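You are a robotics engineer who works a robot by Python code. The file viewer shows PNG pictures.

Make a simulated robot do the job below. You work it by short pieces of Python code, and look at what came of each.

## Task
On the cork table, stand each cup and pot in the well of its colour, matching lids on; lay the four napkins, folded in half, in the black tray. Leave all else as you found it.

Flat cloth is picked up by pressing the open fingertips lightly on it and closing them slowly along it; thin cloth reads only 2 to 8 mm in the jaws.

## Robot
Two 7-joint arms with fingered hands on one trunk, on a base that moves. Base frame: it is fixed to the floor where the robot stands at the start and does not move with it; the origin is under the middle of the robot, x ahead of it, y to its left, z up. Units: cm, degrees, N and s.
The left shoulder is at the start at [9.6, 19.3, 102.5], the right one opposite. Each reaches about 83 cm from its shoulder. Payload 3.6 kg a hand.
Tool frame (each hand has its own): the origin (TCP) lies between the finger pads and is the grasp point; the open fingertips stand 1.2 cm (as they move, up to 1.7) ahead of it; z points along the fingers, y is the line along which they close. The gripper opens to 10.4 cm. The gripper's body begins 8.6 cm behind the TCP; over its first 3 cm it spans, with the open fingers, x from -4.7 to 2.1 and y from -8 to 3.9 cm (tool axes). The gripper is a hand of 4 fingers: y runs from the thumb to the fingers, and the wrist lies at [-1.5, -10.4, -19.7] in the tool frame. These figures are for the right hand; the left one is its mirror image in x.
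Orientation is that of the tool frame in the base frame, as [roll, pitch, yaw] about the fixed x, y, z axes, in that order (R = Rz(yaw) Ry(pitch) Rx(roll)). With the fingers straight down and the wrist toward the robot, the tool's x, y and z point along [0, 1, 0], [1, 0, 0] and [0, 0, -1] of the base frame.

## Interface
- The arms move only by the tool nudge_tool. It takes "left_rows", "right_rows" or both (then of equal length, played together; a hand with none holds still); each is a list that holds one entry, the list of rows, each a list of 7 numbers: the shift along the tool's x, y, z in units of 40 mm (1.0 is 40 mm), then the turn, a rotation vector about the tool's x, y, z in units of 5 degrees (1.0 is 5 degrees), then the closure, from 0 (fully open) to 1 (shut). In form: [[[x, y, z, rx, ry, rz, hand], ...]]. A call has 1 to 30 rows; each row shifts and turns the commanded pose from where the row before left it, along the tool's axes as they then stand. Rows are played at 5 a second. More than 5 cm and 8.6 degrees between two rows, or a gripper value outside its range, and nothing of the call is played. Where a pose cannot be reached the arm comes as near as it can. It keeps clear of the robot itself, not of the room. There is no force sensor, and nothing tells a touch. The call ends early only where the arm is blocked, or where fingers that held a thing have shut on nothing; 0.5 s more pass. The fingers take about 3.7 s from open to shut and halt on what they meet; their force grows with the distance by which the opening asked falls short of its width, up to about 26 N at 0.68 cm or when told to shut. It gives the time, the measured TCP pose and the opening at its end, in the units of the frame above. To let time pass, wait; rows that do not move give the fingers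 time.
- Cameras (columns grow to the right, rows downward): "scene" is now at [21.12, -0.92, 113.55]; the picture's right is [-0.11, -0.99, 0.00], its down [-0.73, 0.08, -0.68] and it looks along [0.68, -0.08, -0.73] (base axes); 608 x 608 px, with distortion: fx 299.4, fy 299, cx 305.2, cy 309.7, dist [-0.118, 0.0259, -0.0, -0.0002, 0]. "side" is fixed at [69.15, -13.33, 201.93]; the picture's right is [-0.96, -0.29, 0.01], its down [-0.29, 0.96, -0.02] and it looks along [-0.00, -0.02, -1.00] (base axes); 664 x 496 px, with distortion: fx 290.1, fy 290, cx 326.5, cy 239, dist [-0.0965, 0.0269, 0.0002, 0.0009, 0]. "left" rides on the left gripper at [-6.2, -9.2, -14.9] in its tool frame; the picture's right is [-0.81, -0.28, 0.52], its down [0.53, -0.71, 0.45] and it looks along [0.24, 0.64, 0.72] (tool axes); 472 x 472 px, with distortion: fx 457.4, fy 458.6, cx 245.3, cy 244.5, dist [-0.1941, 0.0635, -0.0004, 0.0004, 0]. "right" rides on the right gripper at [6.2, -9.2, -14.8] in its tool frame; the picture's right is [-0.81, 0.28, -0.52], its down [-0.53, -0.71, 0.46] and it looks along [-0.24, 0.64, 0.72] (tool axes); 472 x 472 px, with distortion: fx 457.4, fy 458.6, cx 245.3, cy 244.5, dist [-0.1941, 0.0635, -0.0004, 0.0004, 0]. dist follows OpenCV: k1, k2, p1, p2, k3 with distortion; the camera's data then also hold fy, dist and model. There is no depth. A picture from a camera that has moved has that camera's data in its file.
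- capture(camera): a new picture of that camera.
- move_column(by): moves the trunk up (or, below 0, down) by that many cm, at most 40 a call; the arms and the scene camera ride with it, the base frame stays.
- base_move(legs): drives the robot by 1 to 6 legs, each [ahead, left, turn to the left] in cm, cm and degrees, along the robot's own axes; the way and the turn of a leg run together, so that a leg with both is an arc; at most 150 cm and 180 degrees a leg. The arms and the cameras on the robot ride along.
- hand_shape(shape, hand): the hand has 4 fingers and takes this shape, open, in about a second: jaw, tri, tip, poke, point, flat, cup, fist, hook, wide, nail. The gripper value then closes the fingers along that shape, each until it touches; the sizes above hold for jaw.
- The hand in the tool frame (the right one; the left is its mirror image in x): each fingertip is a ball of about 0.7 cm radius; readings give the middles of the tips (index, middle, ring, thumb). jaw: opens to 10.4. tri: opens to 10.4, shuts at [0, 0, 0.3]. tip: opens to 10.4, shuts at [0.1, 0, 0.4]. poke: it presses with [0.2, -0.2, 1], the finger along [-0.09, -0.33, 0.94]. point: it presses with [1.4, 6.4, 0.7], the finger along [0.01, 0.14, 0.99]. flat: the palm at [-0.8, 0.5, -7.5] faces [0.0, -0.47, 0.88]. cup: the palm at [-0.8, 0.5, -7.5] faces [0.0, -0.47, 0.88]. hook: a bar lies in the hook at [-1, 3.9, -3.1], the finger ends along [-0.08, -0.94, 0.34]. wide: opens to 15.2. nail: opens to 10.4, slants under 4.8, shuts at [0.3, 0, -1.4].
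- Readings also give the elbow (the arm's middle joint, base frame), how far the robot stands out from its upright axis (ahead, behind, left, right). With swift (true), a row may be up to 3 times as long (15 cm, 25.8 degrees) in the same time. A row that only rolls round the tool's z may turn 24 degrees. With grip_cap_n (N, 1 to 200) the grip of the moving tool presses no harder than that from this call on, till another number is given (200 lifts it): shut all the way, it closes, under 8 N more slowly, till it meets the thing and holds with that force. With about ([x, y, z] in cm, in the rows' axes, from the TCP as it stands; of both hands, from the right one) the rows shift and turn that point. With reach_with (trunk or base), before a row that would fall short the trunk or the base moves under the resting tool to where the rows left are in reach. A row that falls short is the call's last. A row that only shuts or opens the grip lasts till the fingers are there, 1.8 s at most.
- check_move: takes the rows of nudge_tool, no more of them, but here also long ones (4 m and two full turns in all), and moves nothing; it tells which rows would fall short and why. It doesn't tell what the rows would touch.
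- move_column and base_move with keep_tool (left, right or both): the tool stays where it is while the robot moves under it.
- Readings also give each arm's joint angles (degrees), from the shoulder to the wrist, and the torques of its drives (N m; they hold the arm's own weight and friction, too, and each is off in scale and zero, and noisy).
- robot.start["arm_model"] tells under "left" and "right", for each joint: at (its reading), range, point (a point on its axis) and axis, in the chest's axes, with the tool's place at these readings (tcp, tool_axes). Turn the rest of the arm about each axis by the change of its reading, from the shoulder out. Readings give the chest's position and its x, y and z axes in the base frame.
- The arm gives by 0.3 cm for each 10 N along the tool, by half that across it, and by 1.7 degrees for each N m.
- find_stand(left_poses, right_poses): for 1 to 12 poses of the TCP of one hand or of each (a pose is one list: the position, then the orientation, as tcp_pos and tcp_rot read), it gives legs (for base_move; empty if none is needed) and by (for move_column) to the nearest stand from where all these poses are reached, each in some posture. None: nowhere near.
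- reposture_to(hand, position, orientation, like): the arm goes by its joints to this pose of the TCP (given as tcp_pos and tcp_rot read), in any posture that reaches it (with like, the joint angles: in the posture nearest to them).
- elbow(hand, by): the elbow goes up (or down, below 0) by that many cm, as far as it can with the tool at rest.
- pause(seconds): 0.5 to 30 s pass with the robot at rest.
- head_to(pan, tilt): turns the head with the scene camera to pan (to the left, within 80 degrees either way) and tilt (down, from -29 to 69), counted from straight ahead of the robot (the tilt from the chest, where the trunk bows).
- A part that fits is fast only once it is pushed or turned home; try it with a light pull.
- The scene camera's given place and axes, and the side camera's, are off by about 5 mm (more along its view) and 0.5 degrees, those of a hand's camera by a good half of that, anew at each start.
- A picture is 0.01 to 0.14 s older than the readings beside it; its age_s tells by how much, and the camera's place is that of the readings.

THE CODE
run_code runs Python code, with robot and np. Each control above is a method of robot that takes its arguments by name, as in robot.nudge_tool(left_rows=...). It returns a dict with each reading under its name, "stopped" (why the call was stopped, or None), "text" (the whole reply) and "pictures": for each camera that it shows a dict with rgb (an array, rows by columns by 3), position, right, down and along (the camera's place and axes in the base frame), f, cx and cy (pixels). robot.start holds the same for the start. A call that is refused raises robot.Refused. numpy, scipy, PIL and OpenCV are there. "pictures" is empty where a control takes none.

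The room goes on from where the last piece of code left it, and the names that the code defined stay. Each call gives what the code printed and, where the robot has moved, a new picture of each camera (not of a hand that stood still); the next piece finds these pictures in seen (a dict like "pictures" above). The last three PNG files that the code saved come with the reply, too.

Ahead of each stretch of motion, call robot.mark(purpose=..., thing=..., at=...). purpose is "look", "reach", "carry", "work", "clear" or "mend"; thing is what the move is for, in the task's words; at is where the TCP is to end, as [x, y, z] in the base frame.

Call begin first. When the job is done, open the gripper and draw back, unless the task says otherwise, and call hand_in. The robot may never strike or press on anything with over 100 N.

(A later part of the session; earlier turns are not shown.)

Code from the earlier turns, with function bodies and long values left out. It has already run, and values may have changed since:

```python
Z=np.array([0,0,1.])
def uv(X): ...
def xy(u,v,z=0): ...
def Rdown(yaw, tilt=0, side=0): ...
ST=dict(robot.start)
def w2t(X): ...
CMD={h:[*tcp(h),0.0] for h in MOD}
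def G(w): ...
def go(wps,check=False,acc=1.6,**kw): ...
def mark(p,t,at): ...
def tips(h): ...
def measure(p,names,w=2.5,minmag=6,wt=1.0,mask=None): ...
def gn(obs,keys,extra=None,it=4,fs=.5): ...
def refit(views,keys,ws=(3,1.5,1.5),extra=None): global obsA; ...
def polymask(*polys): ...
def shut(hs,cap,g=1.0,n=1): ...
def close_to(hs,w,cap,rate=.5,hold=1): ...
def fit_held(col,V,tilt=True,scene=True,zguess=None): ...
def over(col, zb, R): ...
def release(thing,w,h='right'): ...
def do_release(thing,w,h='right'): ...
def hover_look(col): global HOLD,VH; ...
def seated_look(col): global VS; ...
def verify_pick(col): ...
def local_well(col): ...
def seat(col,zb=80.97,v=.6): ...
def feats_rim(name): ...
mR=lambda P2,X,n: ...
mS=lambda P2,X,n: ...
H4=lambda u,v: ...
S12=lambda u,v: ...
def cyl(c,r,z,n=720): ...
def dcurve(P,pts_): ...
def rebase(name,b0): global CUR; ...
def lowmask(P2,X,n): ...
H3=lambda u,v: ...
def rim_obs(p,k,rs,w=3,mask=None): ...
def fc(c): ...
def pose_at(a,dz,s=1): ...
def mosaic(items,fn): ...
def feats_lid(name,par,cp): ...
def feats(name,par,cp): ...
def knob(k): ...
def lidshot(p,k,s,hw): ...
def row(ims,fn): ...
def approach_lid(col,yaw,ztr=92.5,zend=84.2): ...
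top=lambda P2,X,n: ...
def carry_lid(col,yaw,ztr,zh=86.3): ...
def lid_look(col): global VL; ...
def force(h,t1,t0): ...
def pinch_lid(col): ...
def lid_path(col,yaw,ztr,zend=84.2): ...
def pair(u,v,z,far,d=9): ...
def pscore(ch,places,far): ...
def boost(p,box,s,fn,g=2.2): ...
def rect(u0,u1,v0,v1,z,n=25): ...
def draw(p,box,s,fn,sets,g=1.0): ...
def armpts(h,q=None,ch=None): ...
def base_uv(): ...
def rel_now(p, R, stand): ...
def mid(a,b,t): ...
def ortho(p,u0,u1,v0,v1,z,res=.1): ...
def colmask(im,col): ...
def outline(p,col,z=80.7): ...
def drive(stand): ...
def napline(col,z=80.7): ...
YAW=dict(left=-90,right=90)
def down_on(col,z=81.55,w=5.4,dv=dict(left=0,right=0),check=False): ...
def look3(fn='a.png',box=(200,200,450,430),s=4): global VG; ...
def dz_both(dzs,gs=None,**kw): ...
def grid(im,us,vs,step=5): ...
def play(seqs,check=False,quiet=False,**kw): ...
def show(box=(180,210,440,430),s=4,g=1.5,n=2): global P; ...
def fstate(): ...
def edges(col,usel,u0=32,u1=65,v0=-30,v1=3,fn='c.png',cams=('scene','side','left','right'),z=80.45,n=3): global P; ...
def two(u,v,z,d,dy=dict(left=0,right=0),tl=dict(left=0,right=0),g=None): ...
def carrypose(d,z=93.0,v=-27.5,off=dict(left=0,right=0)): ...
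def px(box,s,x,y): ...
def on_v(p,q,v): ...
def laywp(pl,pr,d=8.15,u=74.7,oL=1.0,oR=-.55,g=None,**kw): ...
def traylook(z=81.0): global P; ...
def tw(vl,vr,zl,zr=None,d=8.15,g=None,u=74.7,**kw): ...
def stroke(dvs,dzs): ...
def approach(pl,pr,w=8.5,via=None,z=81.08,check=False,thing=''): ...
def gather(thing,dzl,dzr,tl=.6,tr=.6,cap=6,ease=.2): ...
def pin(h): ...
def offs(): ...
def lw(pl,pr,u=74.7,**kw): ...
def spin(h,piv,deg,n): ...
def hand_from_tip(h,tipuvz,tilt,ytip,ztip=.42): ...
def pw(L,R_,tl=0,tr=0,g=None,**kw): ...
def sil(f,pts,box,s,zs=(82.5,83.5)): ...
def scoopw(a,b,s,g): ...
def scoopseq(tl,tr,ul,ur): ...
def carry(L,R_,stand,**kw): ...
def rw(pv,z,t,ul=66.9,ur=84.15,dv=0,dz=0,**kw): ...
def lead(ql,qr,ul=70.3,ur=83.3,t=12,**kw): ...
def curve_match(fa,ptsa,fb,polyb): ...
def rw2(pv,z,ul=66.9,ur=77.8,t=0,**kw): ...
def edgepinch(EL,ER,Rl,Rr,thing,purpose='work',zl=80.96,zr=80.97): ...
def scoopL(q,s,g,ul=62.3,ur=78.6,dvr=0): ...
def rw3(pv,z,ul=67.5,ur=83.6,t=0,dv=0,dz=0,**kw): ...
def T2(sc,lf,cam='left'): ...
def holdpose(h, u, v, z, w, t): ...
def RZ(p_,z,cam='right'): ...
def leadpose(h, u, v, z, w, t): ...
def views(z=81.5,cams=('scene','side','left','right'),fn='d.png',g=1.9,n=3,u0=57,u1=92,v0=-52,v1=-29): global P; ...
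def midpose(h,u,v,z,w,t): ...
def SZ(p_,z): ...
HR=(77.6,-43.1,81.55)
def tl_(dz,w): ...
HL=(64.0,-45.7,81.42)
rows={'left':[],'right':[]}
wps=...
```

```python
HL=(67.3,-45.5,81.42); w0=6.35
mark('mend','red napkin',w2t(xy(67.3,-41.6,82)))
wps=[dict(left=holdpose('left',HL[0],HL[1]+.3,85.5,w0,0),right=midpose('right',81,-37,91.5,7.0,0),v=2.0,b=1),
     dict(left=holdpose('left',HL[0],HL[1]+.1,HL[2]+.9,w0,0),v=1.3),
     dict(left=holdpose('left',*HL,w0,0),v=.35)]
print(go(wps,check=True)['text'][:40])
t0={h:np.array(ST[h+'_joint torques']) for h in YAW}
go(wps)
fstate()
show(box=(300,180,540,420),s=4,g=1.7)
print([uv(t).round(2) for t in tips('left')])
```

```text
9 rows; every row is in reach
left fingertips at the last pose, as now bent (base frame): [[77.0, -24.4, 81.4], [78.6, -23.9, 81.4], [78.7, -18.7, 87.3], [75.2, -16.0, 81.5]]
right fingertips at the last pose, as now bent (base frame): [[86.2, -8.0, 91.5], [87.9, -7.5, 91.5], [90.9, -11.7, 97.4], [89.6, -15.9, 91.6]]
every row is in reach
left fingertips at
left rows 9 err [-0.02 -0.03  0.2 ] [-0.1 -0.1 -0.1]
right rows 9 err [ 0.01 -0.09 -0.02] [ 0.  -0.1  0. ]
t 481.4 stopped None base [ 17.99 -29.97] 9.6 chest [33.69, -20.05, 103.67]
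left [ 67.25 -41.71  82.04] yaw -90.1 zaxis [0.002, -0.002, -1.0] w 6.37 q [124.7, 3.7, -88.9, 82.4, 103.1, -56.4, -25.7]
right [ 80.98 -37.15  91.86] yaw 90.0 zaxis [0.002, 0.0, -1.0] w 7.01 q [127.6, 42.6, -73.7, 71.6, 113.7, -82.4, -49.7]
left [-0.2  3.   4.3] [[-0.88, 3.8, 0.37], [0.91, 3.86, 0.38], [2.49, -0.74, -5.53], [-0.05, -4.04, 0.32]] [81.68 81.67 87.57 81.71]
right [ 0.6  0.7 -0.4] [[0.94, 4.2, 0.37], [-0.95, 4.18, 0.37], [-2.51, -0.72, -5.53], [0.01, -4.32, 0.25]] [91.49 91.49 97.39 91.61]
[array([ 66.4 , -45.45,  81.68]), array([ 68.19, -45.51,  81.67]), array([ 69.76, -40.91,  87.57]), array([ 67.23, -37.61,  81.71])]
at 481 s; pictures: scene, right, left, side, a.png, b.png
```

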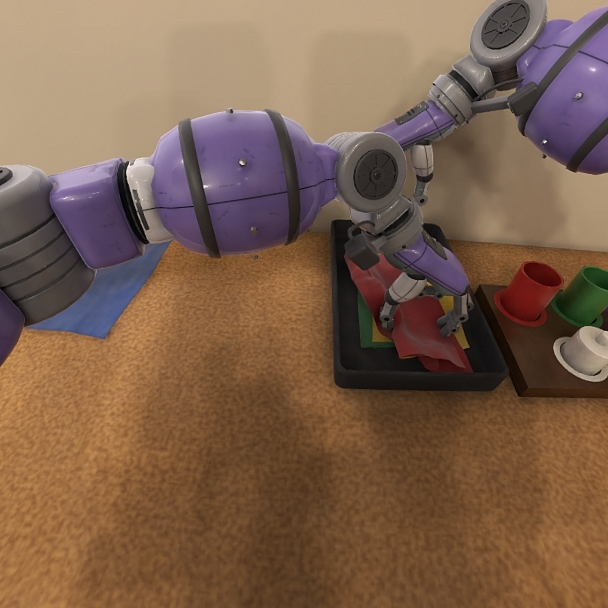

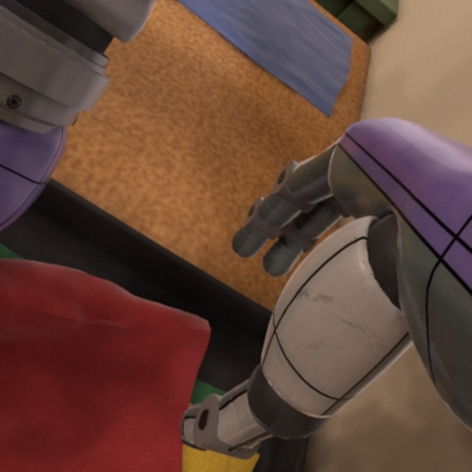

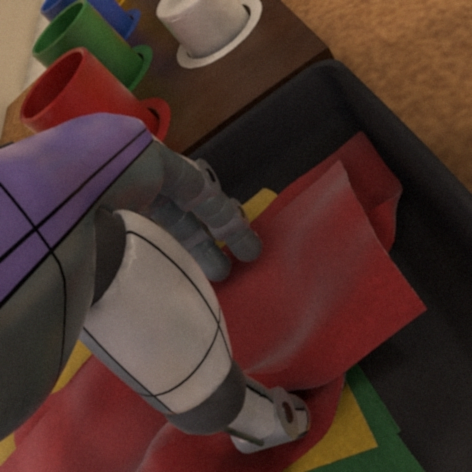

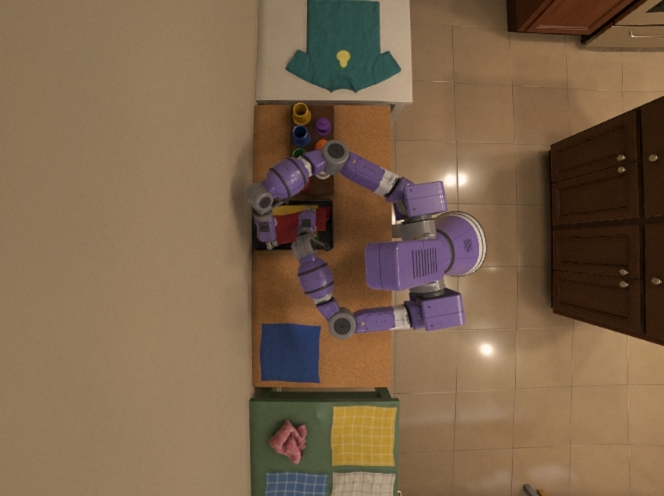

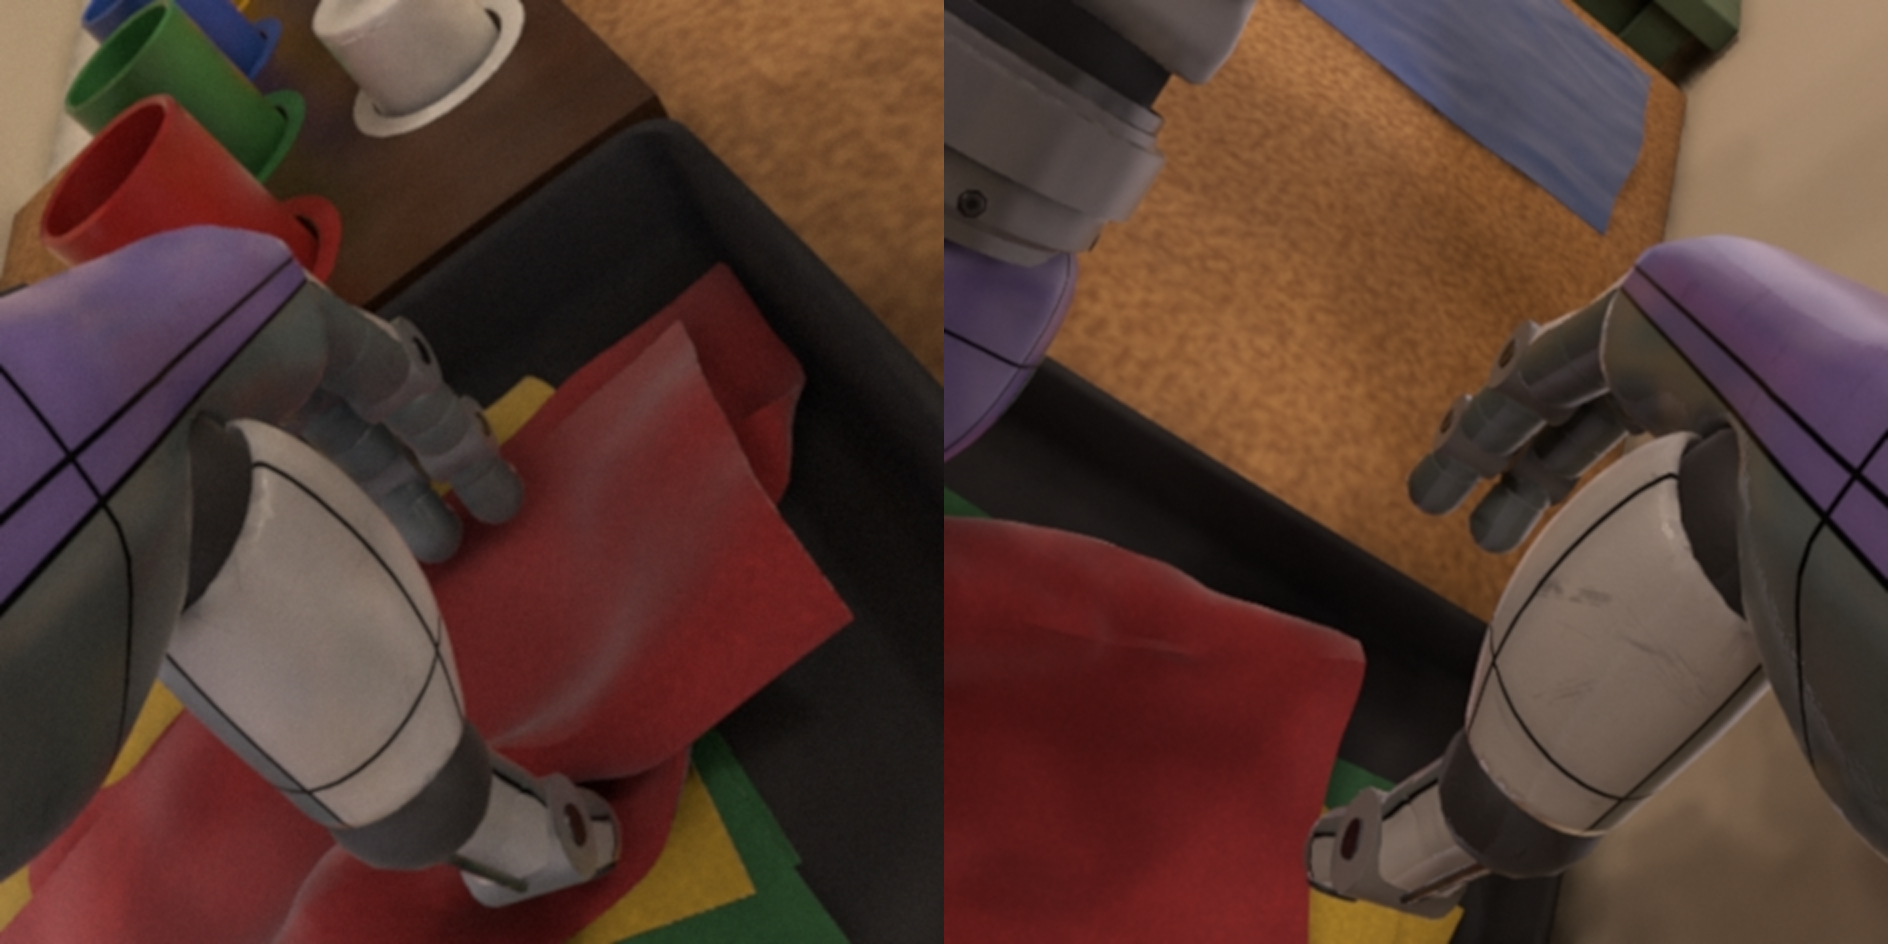

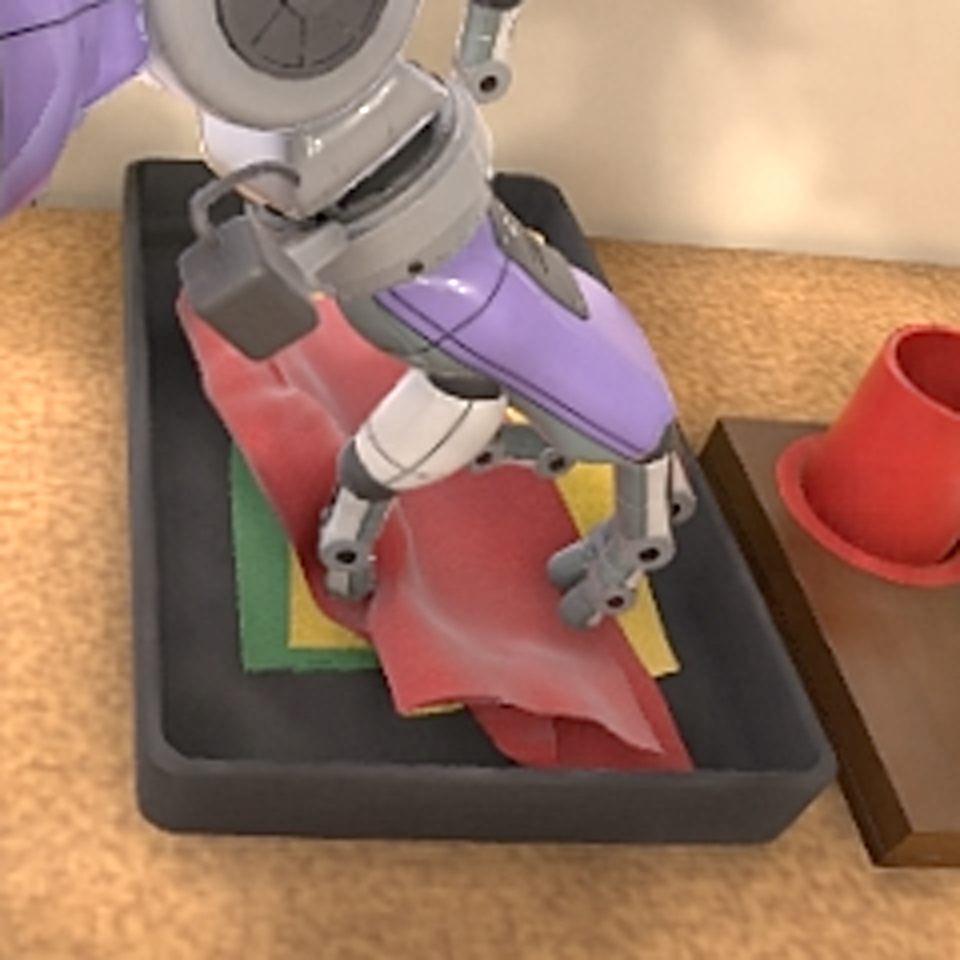

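```python
mark('mend','red napkin',w2t(xy(67.3,-40,82)))
rows={'left':[holdpose('left',HL[0],HL[1]+.15,HL[2],w0+k*.46,-.12*k) for k in range(1,8)]}
play(rows)
fstate()
show(box=(300,180,540,420),s=4,g=1.7)
print([uv(t).round(2) for t in tips('left')])
```

```text
left rows 7 err [-0.07 -0.01  0.11] [-0.   0.2  0. ]
t 483.3 stopped None base [ 17.99 -29.97] 9.6 chest [33.71, -20.06, 103.67]
left [ 67.2  -39.93  81.87] yaw -90.0 zaxis [-0.003, -0.014, -1.0] w 9.6 q [123.8, 7.2, -88.3, 85.1, 103.2, -56.5, -26.5]
right [ 80.98 -37.18  91.85] yaw 90.0 zaxis [0.002, 0.0, -1.0] w 7.01 q [127.6, 42.6, -73.6, 71.6, 113.7, -82.4, -49.7]
left [0.7 2.2 1.8] [[-0.91, 5.64, 0.26], [0.85, 6.0, 0.26], [2.49, -0.74, -5.53], [0.01, -5.64, 0.21]] [81.69 81.69 87.38 81.58]
right [ 0.6  0.1 -0.8] [[0.94, 4.2, 0.37], [-0.95, 4.18, 0.37], [-2.51, -0.72, -5.53], [0.01, -4.32, 0.25]] [91.48 91.48 97.38 91.6 ]
[array([ 66.33, -45.51,  81.69]), array([ 68.09, -45.87,  81.69]), array([ 69.74, -39.05,  87.38]), array([ 67.23, -34.23,  81.58])]
at 483 s; pictures: scene, left, side, a.png, b.png
```

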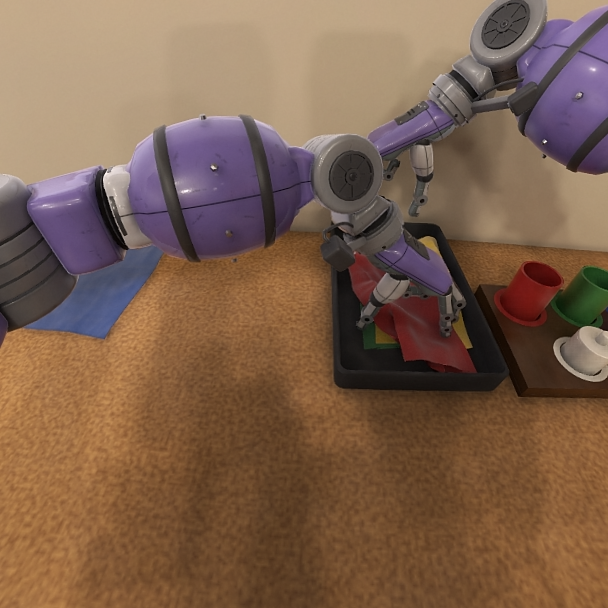

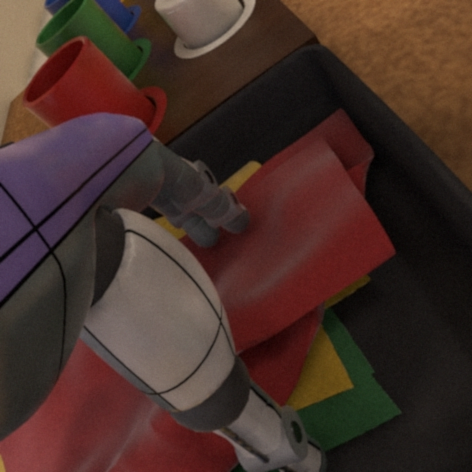

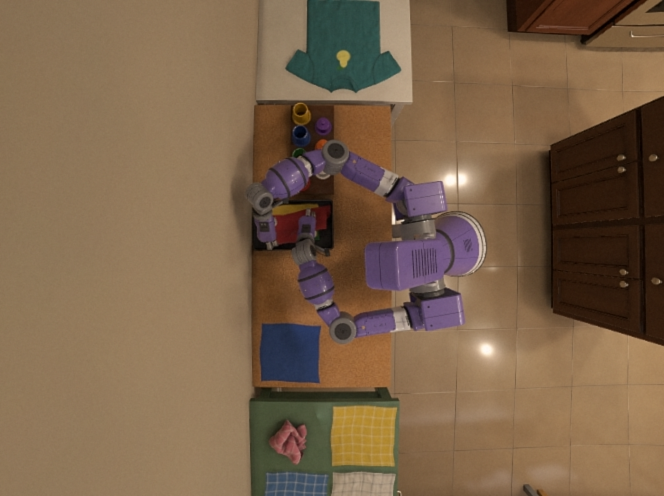

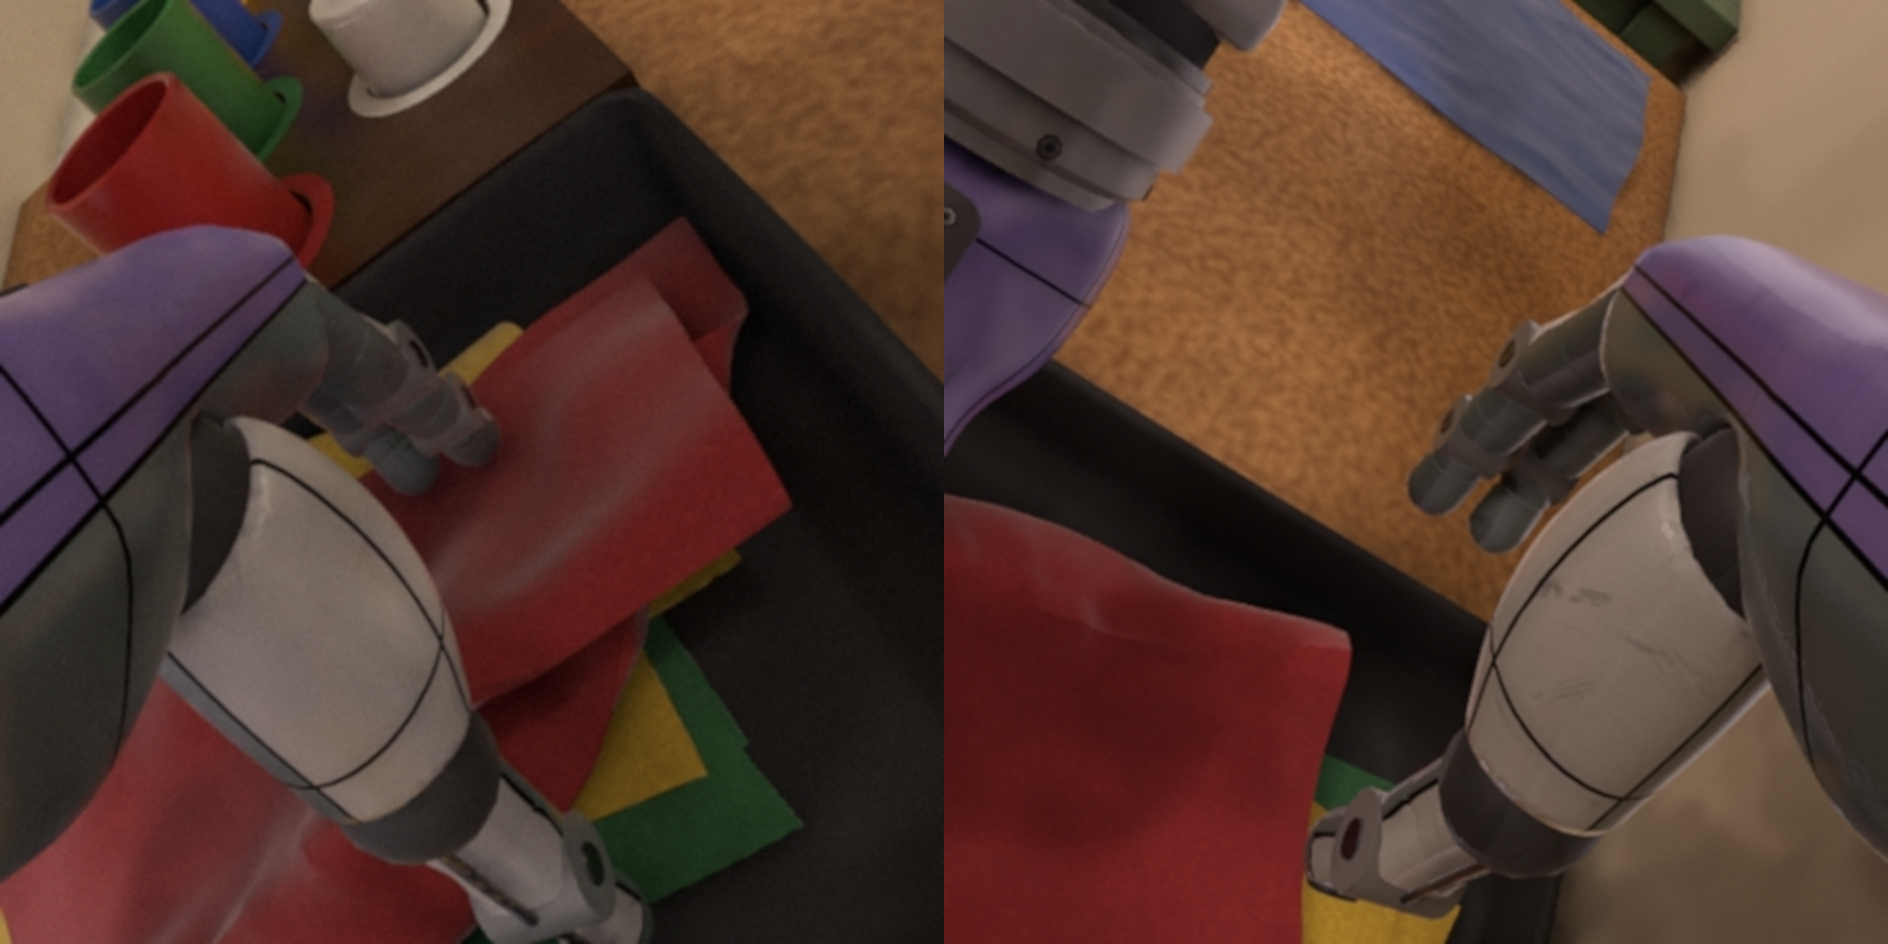

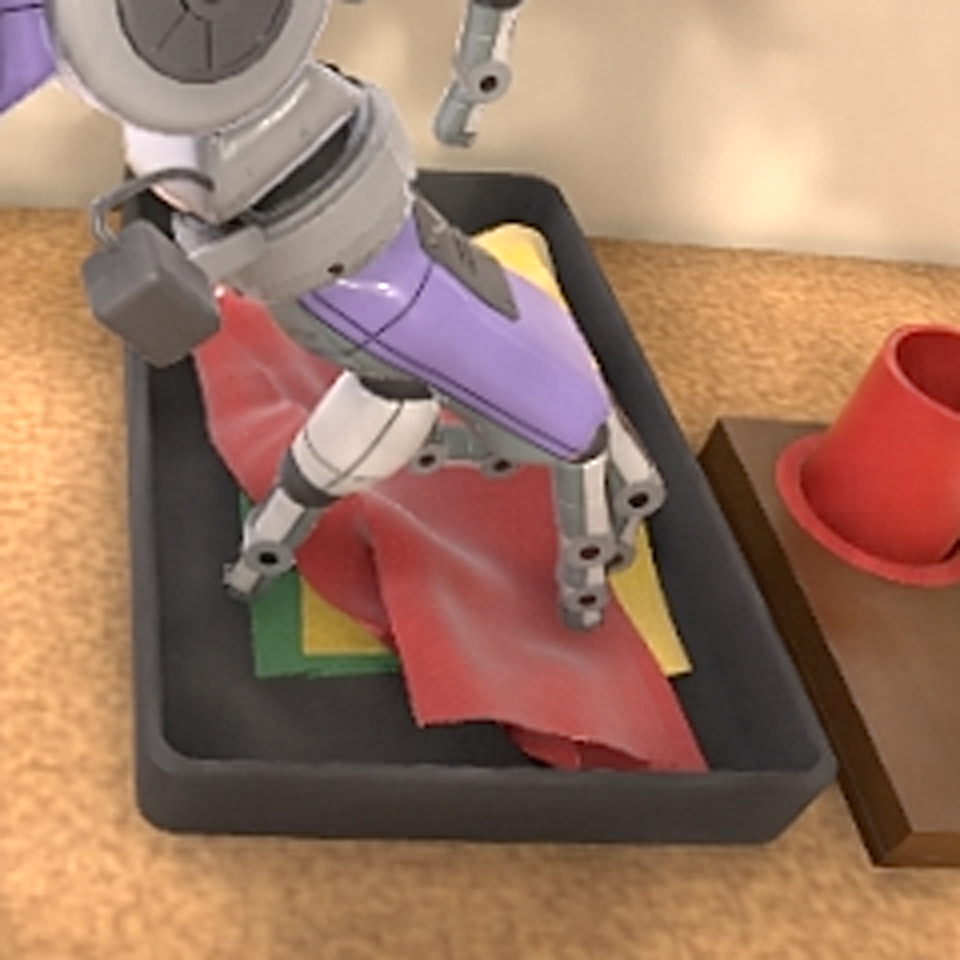

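```python
mark('clear','red napkin',w2t(xy(66,-37.5,91.5)))
go([dict(left=(CMD['left'][0]+1.3*Z,None,None),v=1.2,b=.6),dict(left=midpose('left',65.8,-38.2,91.0,7.0,0),v=2.6)])
views(z=82.0,cams=('scene','left','side'))
BLUE=(19,-4,14)
mark('reach','blue napkin',w2t(xy(75,-8,91.5)))
drive(BLUE)
edges('blue',[65,68,72,76,80,84,87],60,92,-3,29,cams=('scene','side','right'))
```

```text
left rows 6 err [-0.02 -0.02 -0.04] [0.1 0.1 0. ]
t 487.8 stopped None base [19.6  -5.45] 14.1 chest [27.19, 4.81, 103.59]
left [67.36 -9.53 91.37] yaw -85.6 zaxis [-0.002, 0.002, -1.0] w 6.94 q [133.5, 9.8, -82.6, 88.6, 109.8, -64.1, -22.1]
right [82.46 -7.26 91.85] yaw 94.5 zaxis [0.002, 0.0, -1.0] w 7.01 q [127.7, 42.7, -73.6, 71.7, 113.7, -82.5, -49.6]
scene: 65 26.5 2.0 | 68 26.2 1.9 | 72 26.1 1.4 | 76 25.8 1.0 | 80 25.6 1.1 | 84 25.3 1.4 | 87 23.9 1.4 | 
side: 65 9.2 2.1 | 76 25.7 1.1 | 80 25.3 1.2 | 84 25.1 2.7 | 87 25.2 3.9 | 
right: 65 26.2 1.9 | 68 25.8 1.7 | 72 25.1 1.3 | 76 24.8 0.9 | 80 25.5 0.8 | 84 24.1 1.1 | 87 5.8 1.1 |
at 488 s; pictures: scene, right, left, side, d.png, c.png
```

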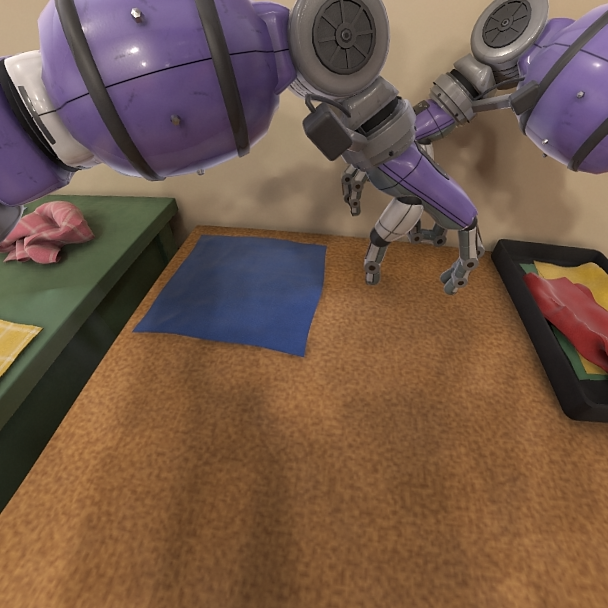

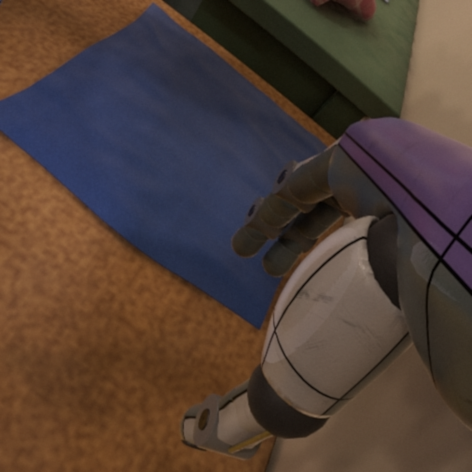

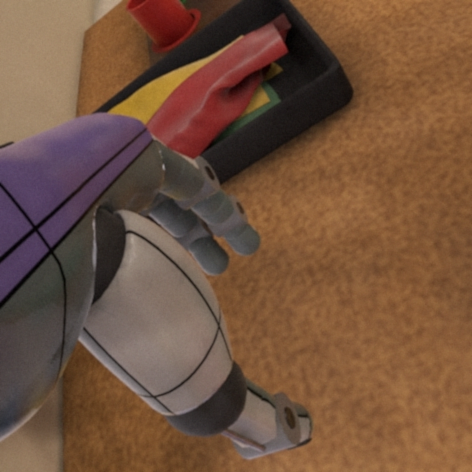

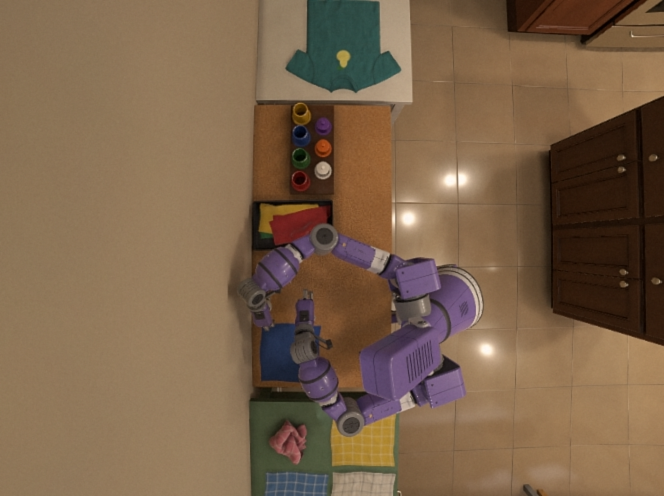

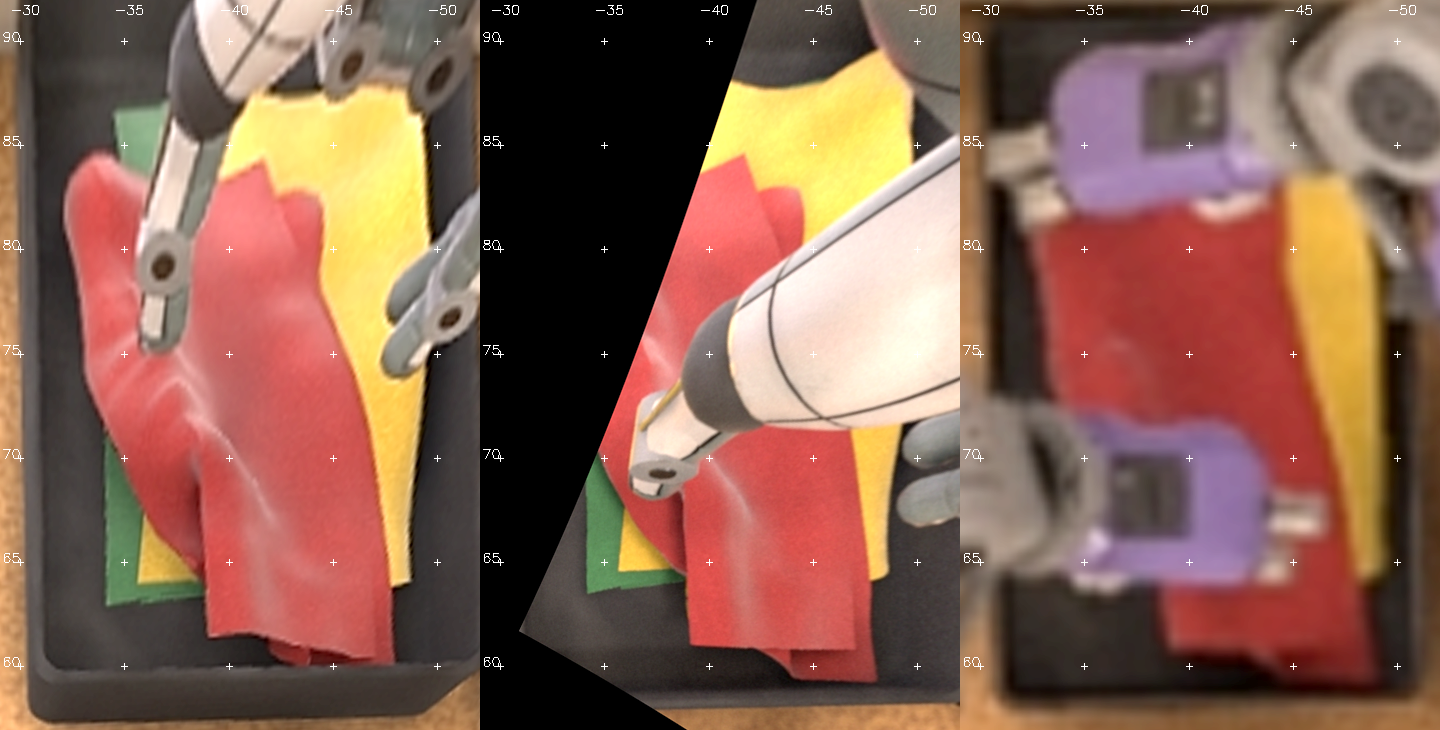

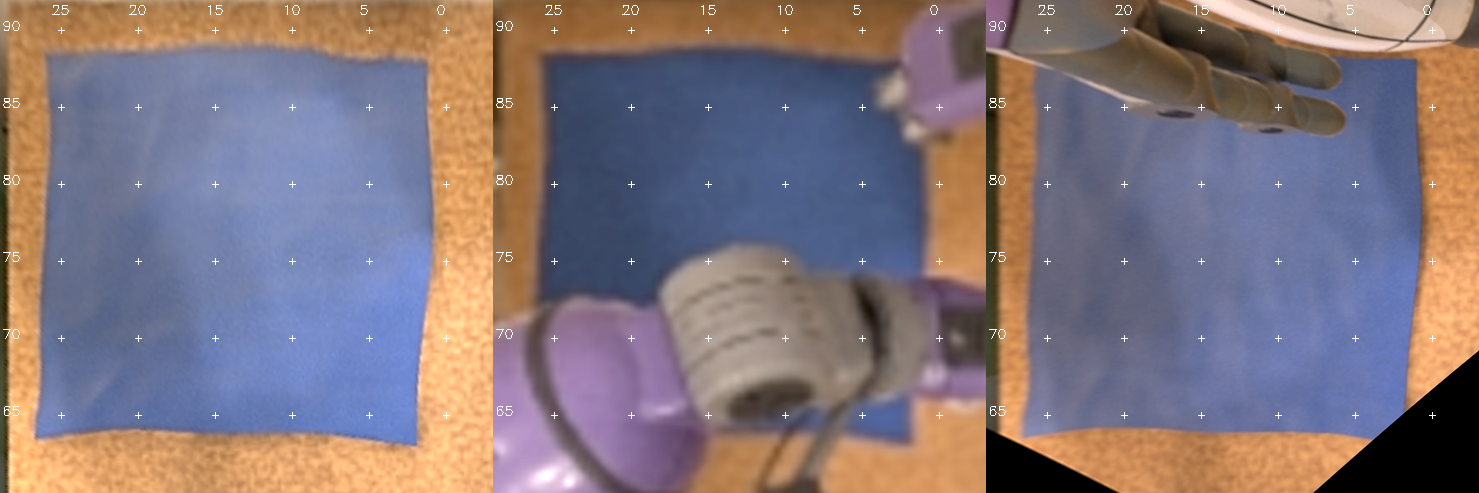

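```python
via=[dict(left=(w2t(xy(68.2,9.5,88.5)),Rdown(-90,.5),G(7.2)),right=(w2t(xy(84.2,9.5,88.8)),Rdown(90,.5),G(7.2)),v=4.0,b=3)]
r=approach((68.3,13.9),(84.5,13.35),w=7.2,via=via,check=True)
if 'every row is in reach' in r['text']:
    approach((68.3,13.9),(84.5,13.35),w=7.2,via=via,thing='blue napkin')
    t0={h:np.array(ST[h+'_joint torques']) for h in YAW}
    fstate()
    show(box=(100,180,340,420),s=4,g=1.5)
```

```text
13 rows; every row is in reach
left fingertips at the last pose, as now bent (base frame): [[61.6, 29.0, 80.7], [63.3, 29.6, 80.7], [63.3, 34.8, 86.5], [59.9, 37.4, 80.7]]
right fingertips at the last pose, as now bent (base frame): [[74.7, 41.3, 80.7], [76.5, 41.8, 80.7], [79.4, 37.5, 86.6], [78.1, 33.4, 80.7]]
left rows 13 err [-0.01  0.06  0.13] [ 0.3 -0.   0.1]
right rows 13 err [-0.03  0.05  0.09] [ 0.1 -0.1 -0.1]
t 490.9 stopped None base [19.6  -5.42] 14.1 chest [27.12, 4.83, 103.6]
left [68.27 13.9  81.18] yaw -89.9 zaxis [0.002, -0.012, -1.0] w 7.1 q [118.2, 39.6, -80.6, 90.5, 114.7, -72.2, -57.8]
right [84.45 13.33 81.19] yaw 89.9 zaxis [0.002, 0.012, -1.0] w 7.2 q [120.4, 10.2, -77.6, 44.8, 104.3, -66.2, -47.2]
left [0. 0. 0.] [[-0.9, 4.33, 0.37], [0.93, 4.36, 0.37], [2.49, -0.69, -5.48], [-0.07, -4.31, 0.33]] [80.86 80.86 86.66 80.8 ]
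right [0. 0. 0.] [[0.93, 4.25, 0.42], [-0.93, 4.26, 0.41], [-2.51, -0.72, -5.53], [0.05, -4.35, 0.34]] [80.82 80.83 86.72 80.8 ]
at 491 s; pictures: scene, right, left, side, a.png, b.png
```

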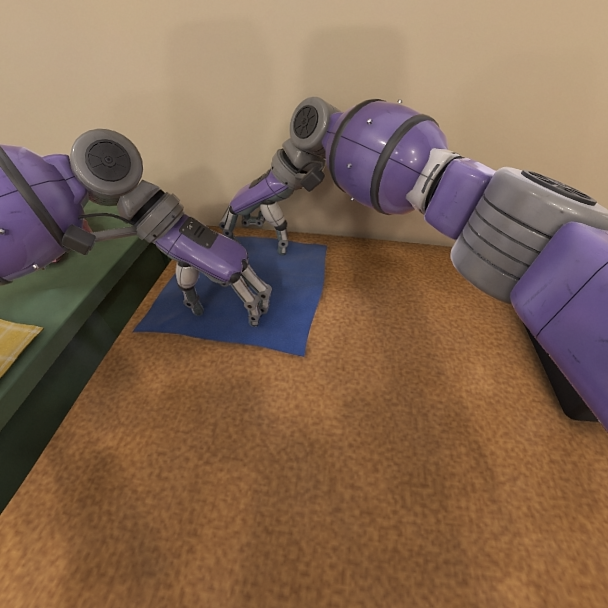

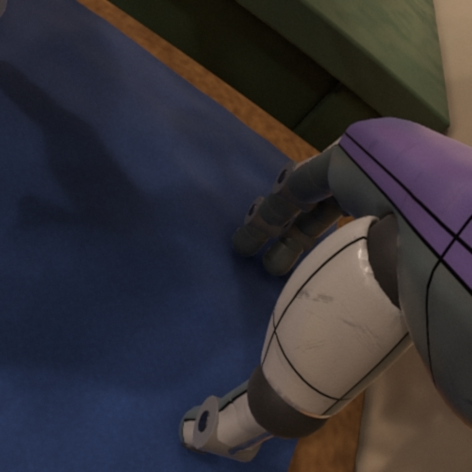

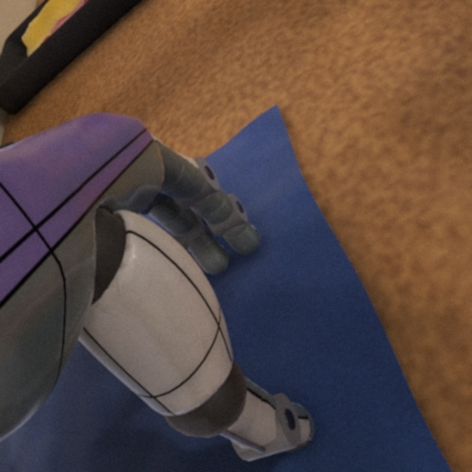

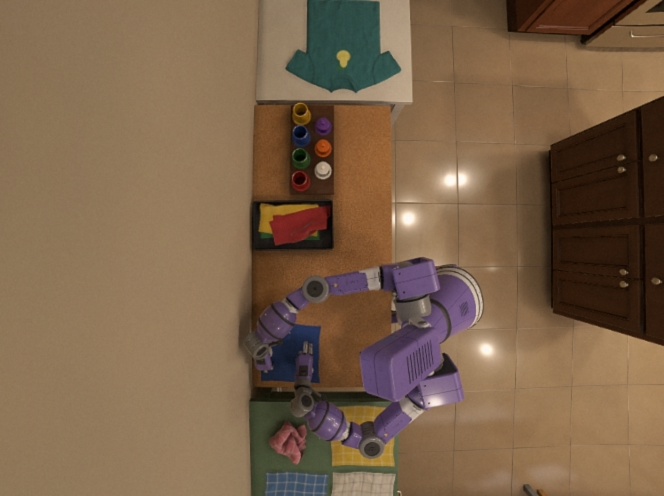

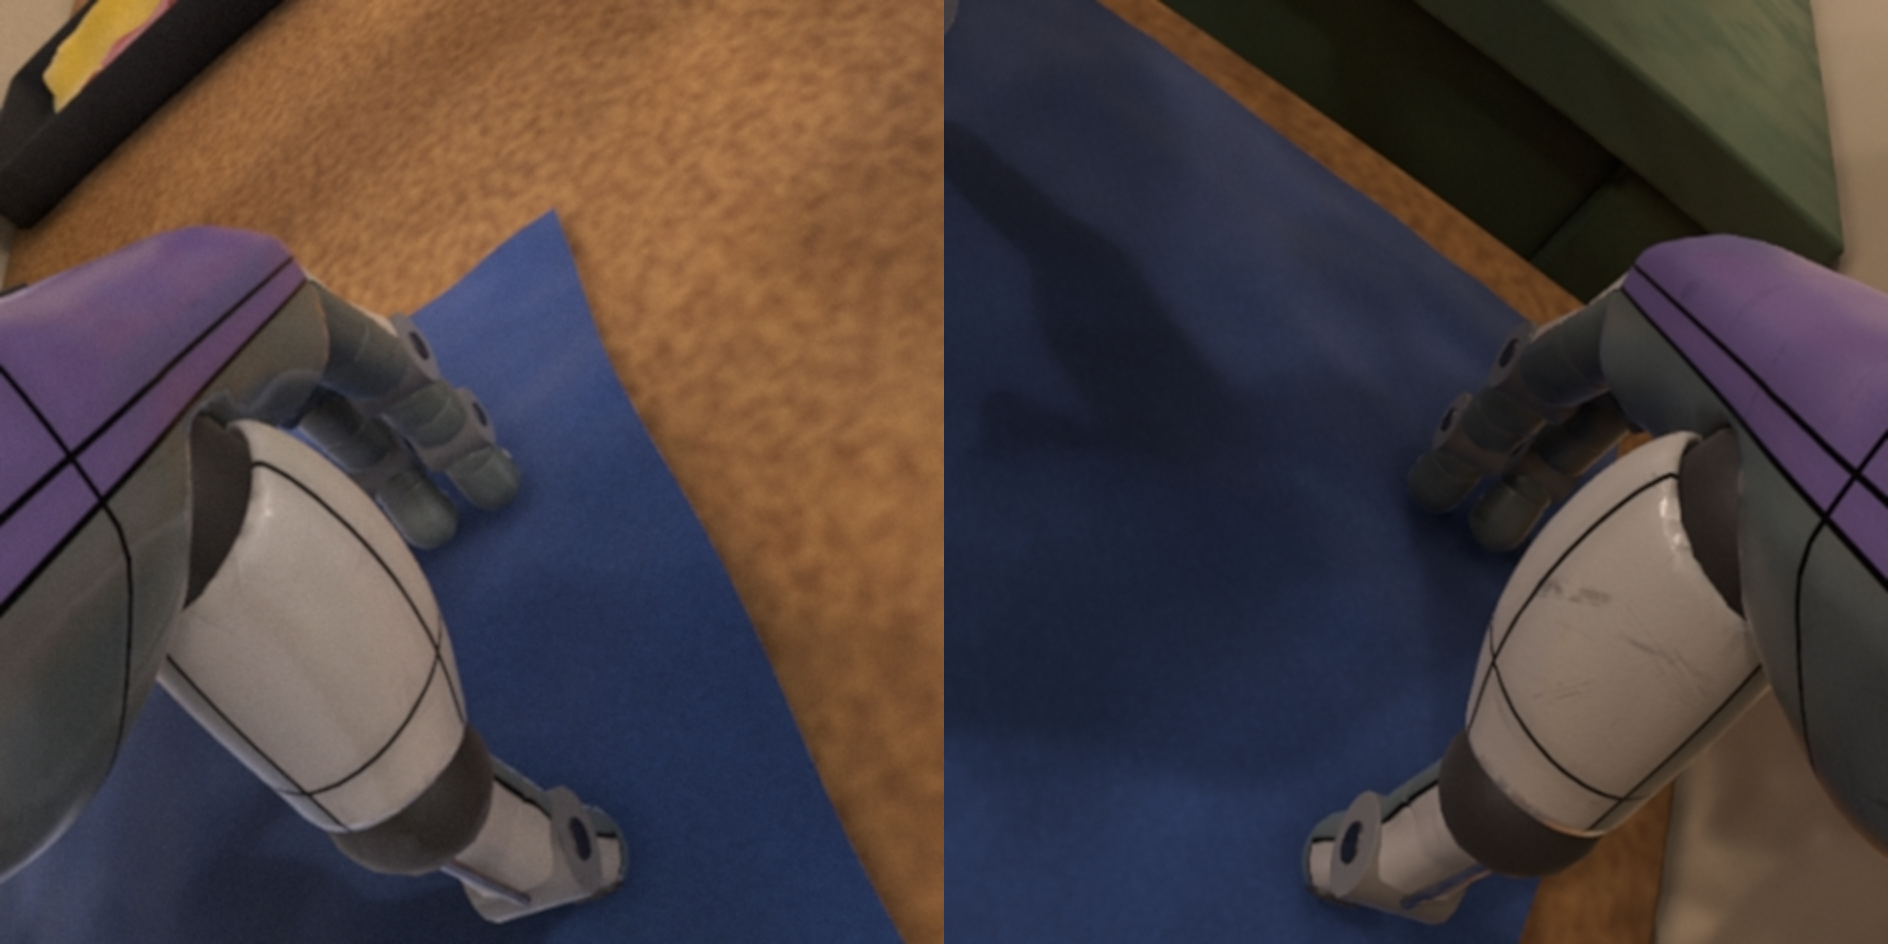

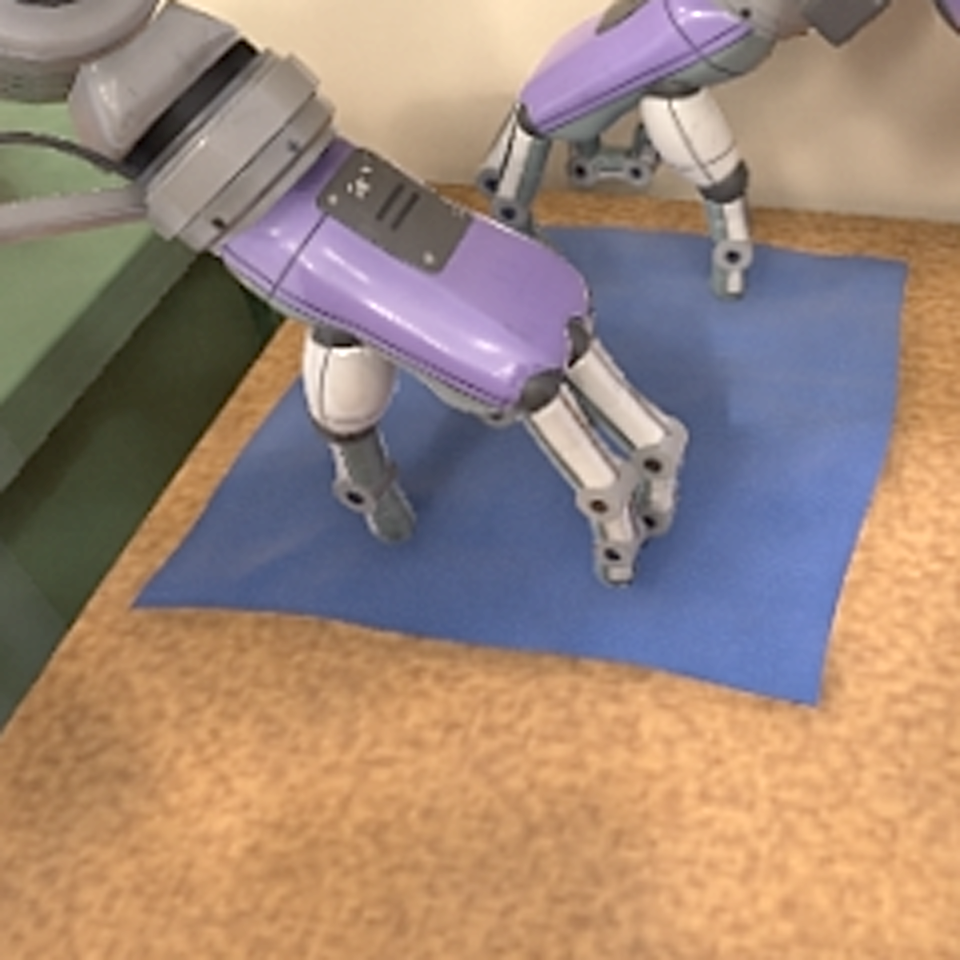

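```python
gather('blue napkin',-.07,-.12)
show(box=(100,180,340,420),s=4,g=1.5)
edges('blue',[65,68,72,76,80,84,87],60,92,-3,29,cams=('scene','side','left','right'))
print(pin('left'),pin('right'))
```

```text
left rows 19 err [-0.03  0.13  0.17] [ 0.  -0.1  0.2]
right rows 19 err [-0.1   0.07  0.07] [ 0.1  0.  -0.1]
t 498.4 stopped None base [19.6  -5.42] 14.1 chest [27.1, 4.86, 103.59]
left [68.25 13.97 81.35] yaw -89.8 zaxis [0.002, -0.01, -1.0] w 0.0 q [118.4, 39.7, -80.5, 90.6, 114.7, -72.4, -57.6]
right [84.38 13.35 81.25] yaw 89.9 zaxis [0.0, 0.012, -1.0] w 0.0 q [120.5, 10.3, -77.6, 45.1, 104.3, -66.3, -47.0]
left [-0.   2.4  1.8] [[-0.9, 0.12, 0.33], [0.86, 0.2, 0.42], [2.44, -0.42, -6.47], [0.08, -1.19, 0.51]] [81.02 80.93 87.82 80.83]
right [-0.8  2.3 -0.1] [[0.94, -0.14, 0.25], [-0.89, -0.05, 0.36], [-2.51, -0.41, -6.56], [-0.08, -1.56, 0.35]] [81.   80.89 87.8  80.88]
left [array([67.37, 13.9 , 81.02]), array([69.13, 13.83, 80.93]), array([70.69, 14.52, 87.82]), array([68.34, 15.21, 80.83])]
right [array([83.46, 13.29, 81.  ]), array([85.29, 13.38, 80.89]), array([86.91, 12.93, 87.8 ]), array([84.48, 11.87, 80.88])]
scene: 65 23.9 2.7 | 68 23.3 2.9 | 72 23.0 3.0 | 76 12.7 2.9 | 80 14.2 3.3 | 84 15.0 4.2 | 87 17.9 4.7 | 
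side: 65 23.3 3.0 | 68 13.5 3.0 | 72 13.3 3.1 | 76 22.1 4.1 | 80 21.6 10.3 | 
left: 65 21.5 2.6 | 68 20.2 3.1 | 72 18.6 13.9 | 76 17.1 11.0 | 80 15.8 9.1 | 84 14.1 11.7 | 
right: 68 23.2 21.1 | 72 23.0 15.8 | 76 22.5 9.9 | 80 22.9 5.4 | 84 17.8 7.1 | 87 11.7 8.3 | 
[68.3  14.54 80.9 ] [84.43 12.6  80.91]
at 498 s; pictures: scene, right, left, side, a.png, b.png, c.png
```

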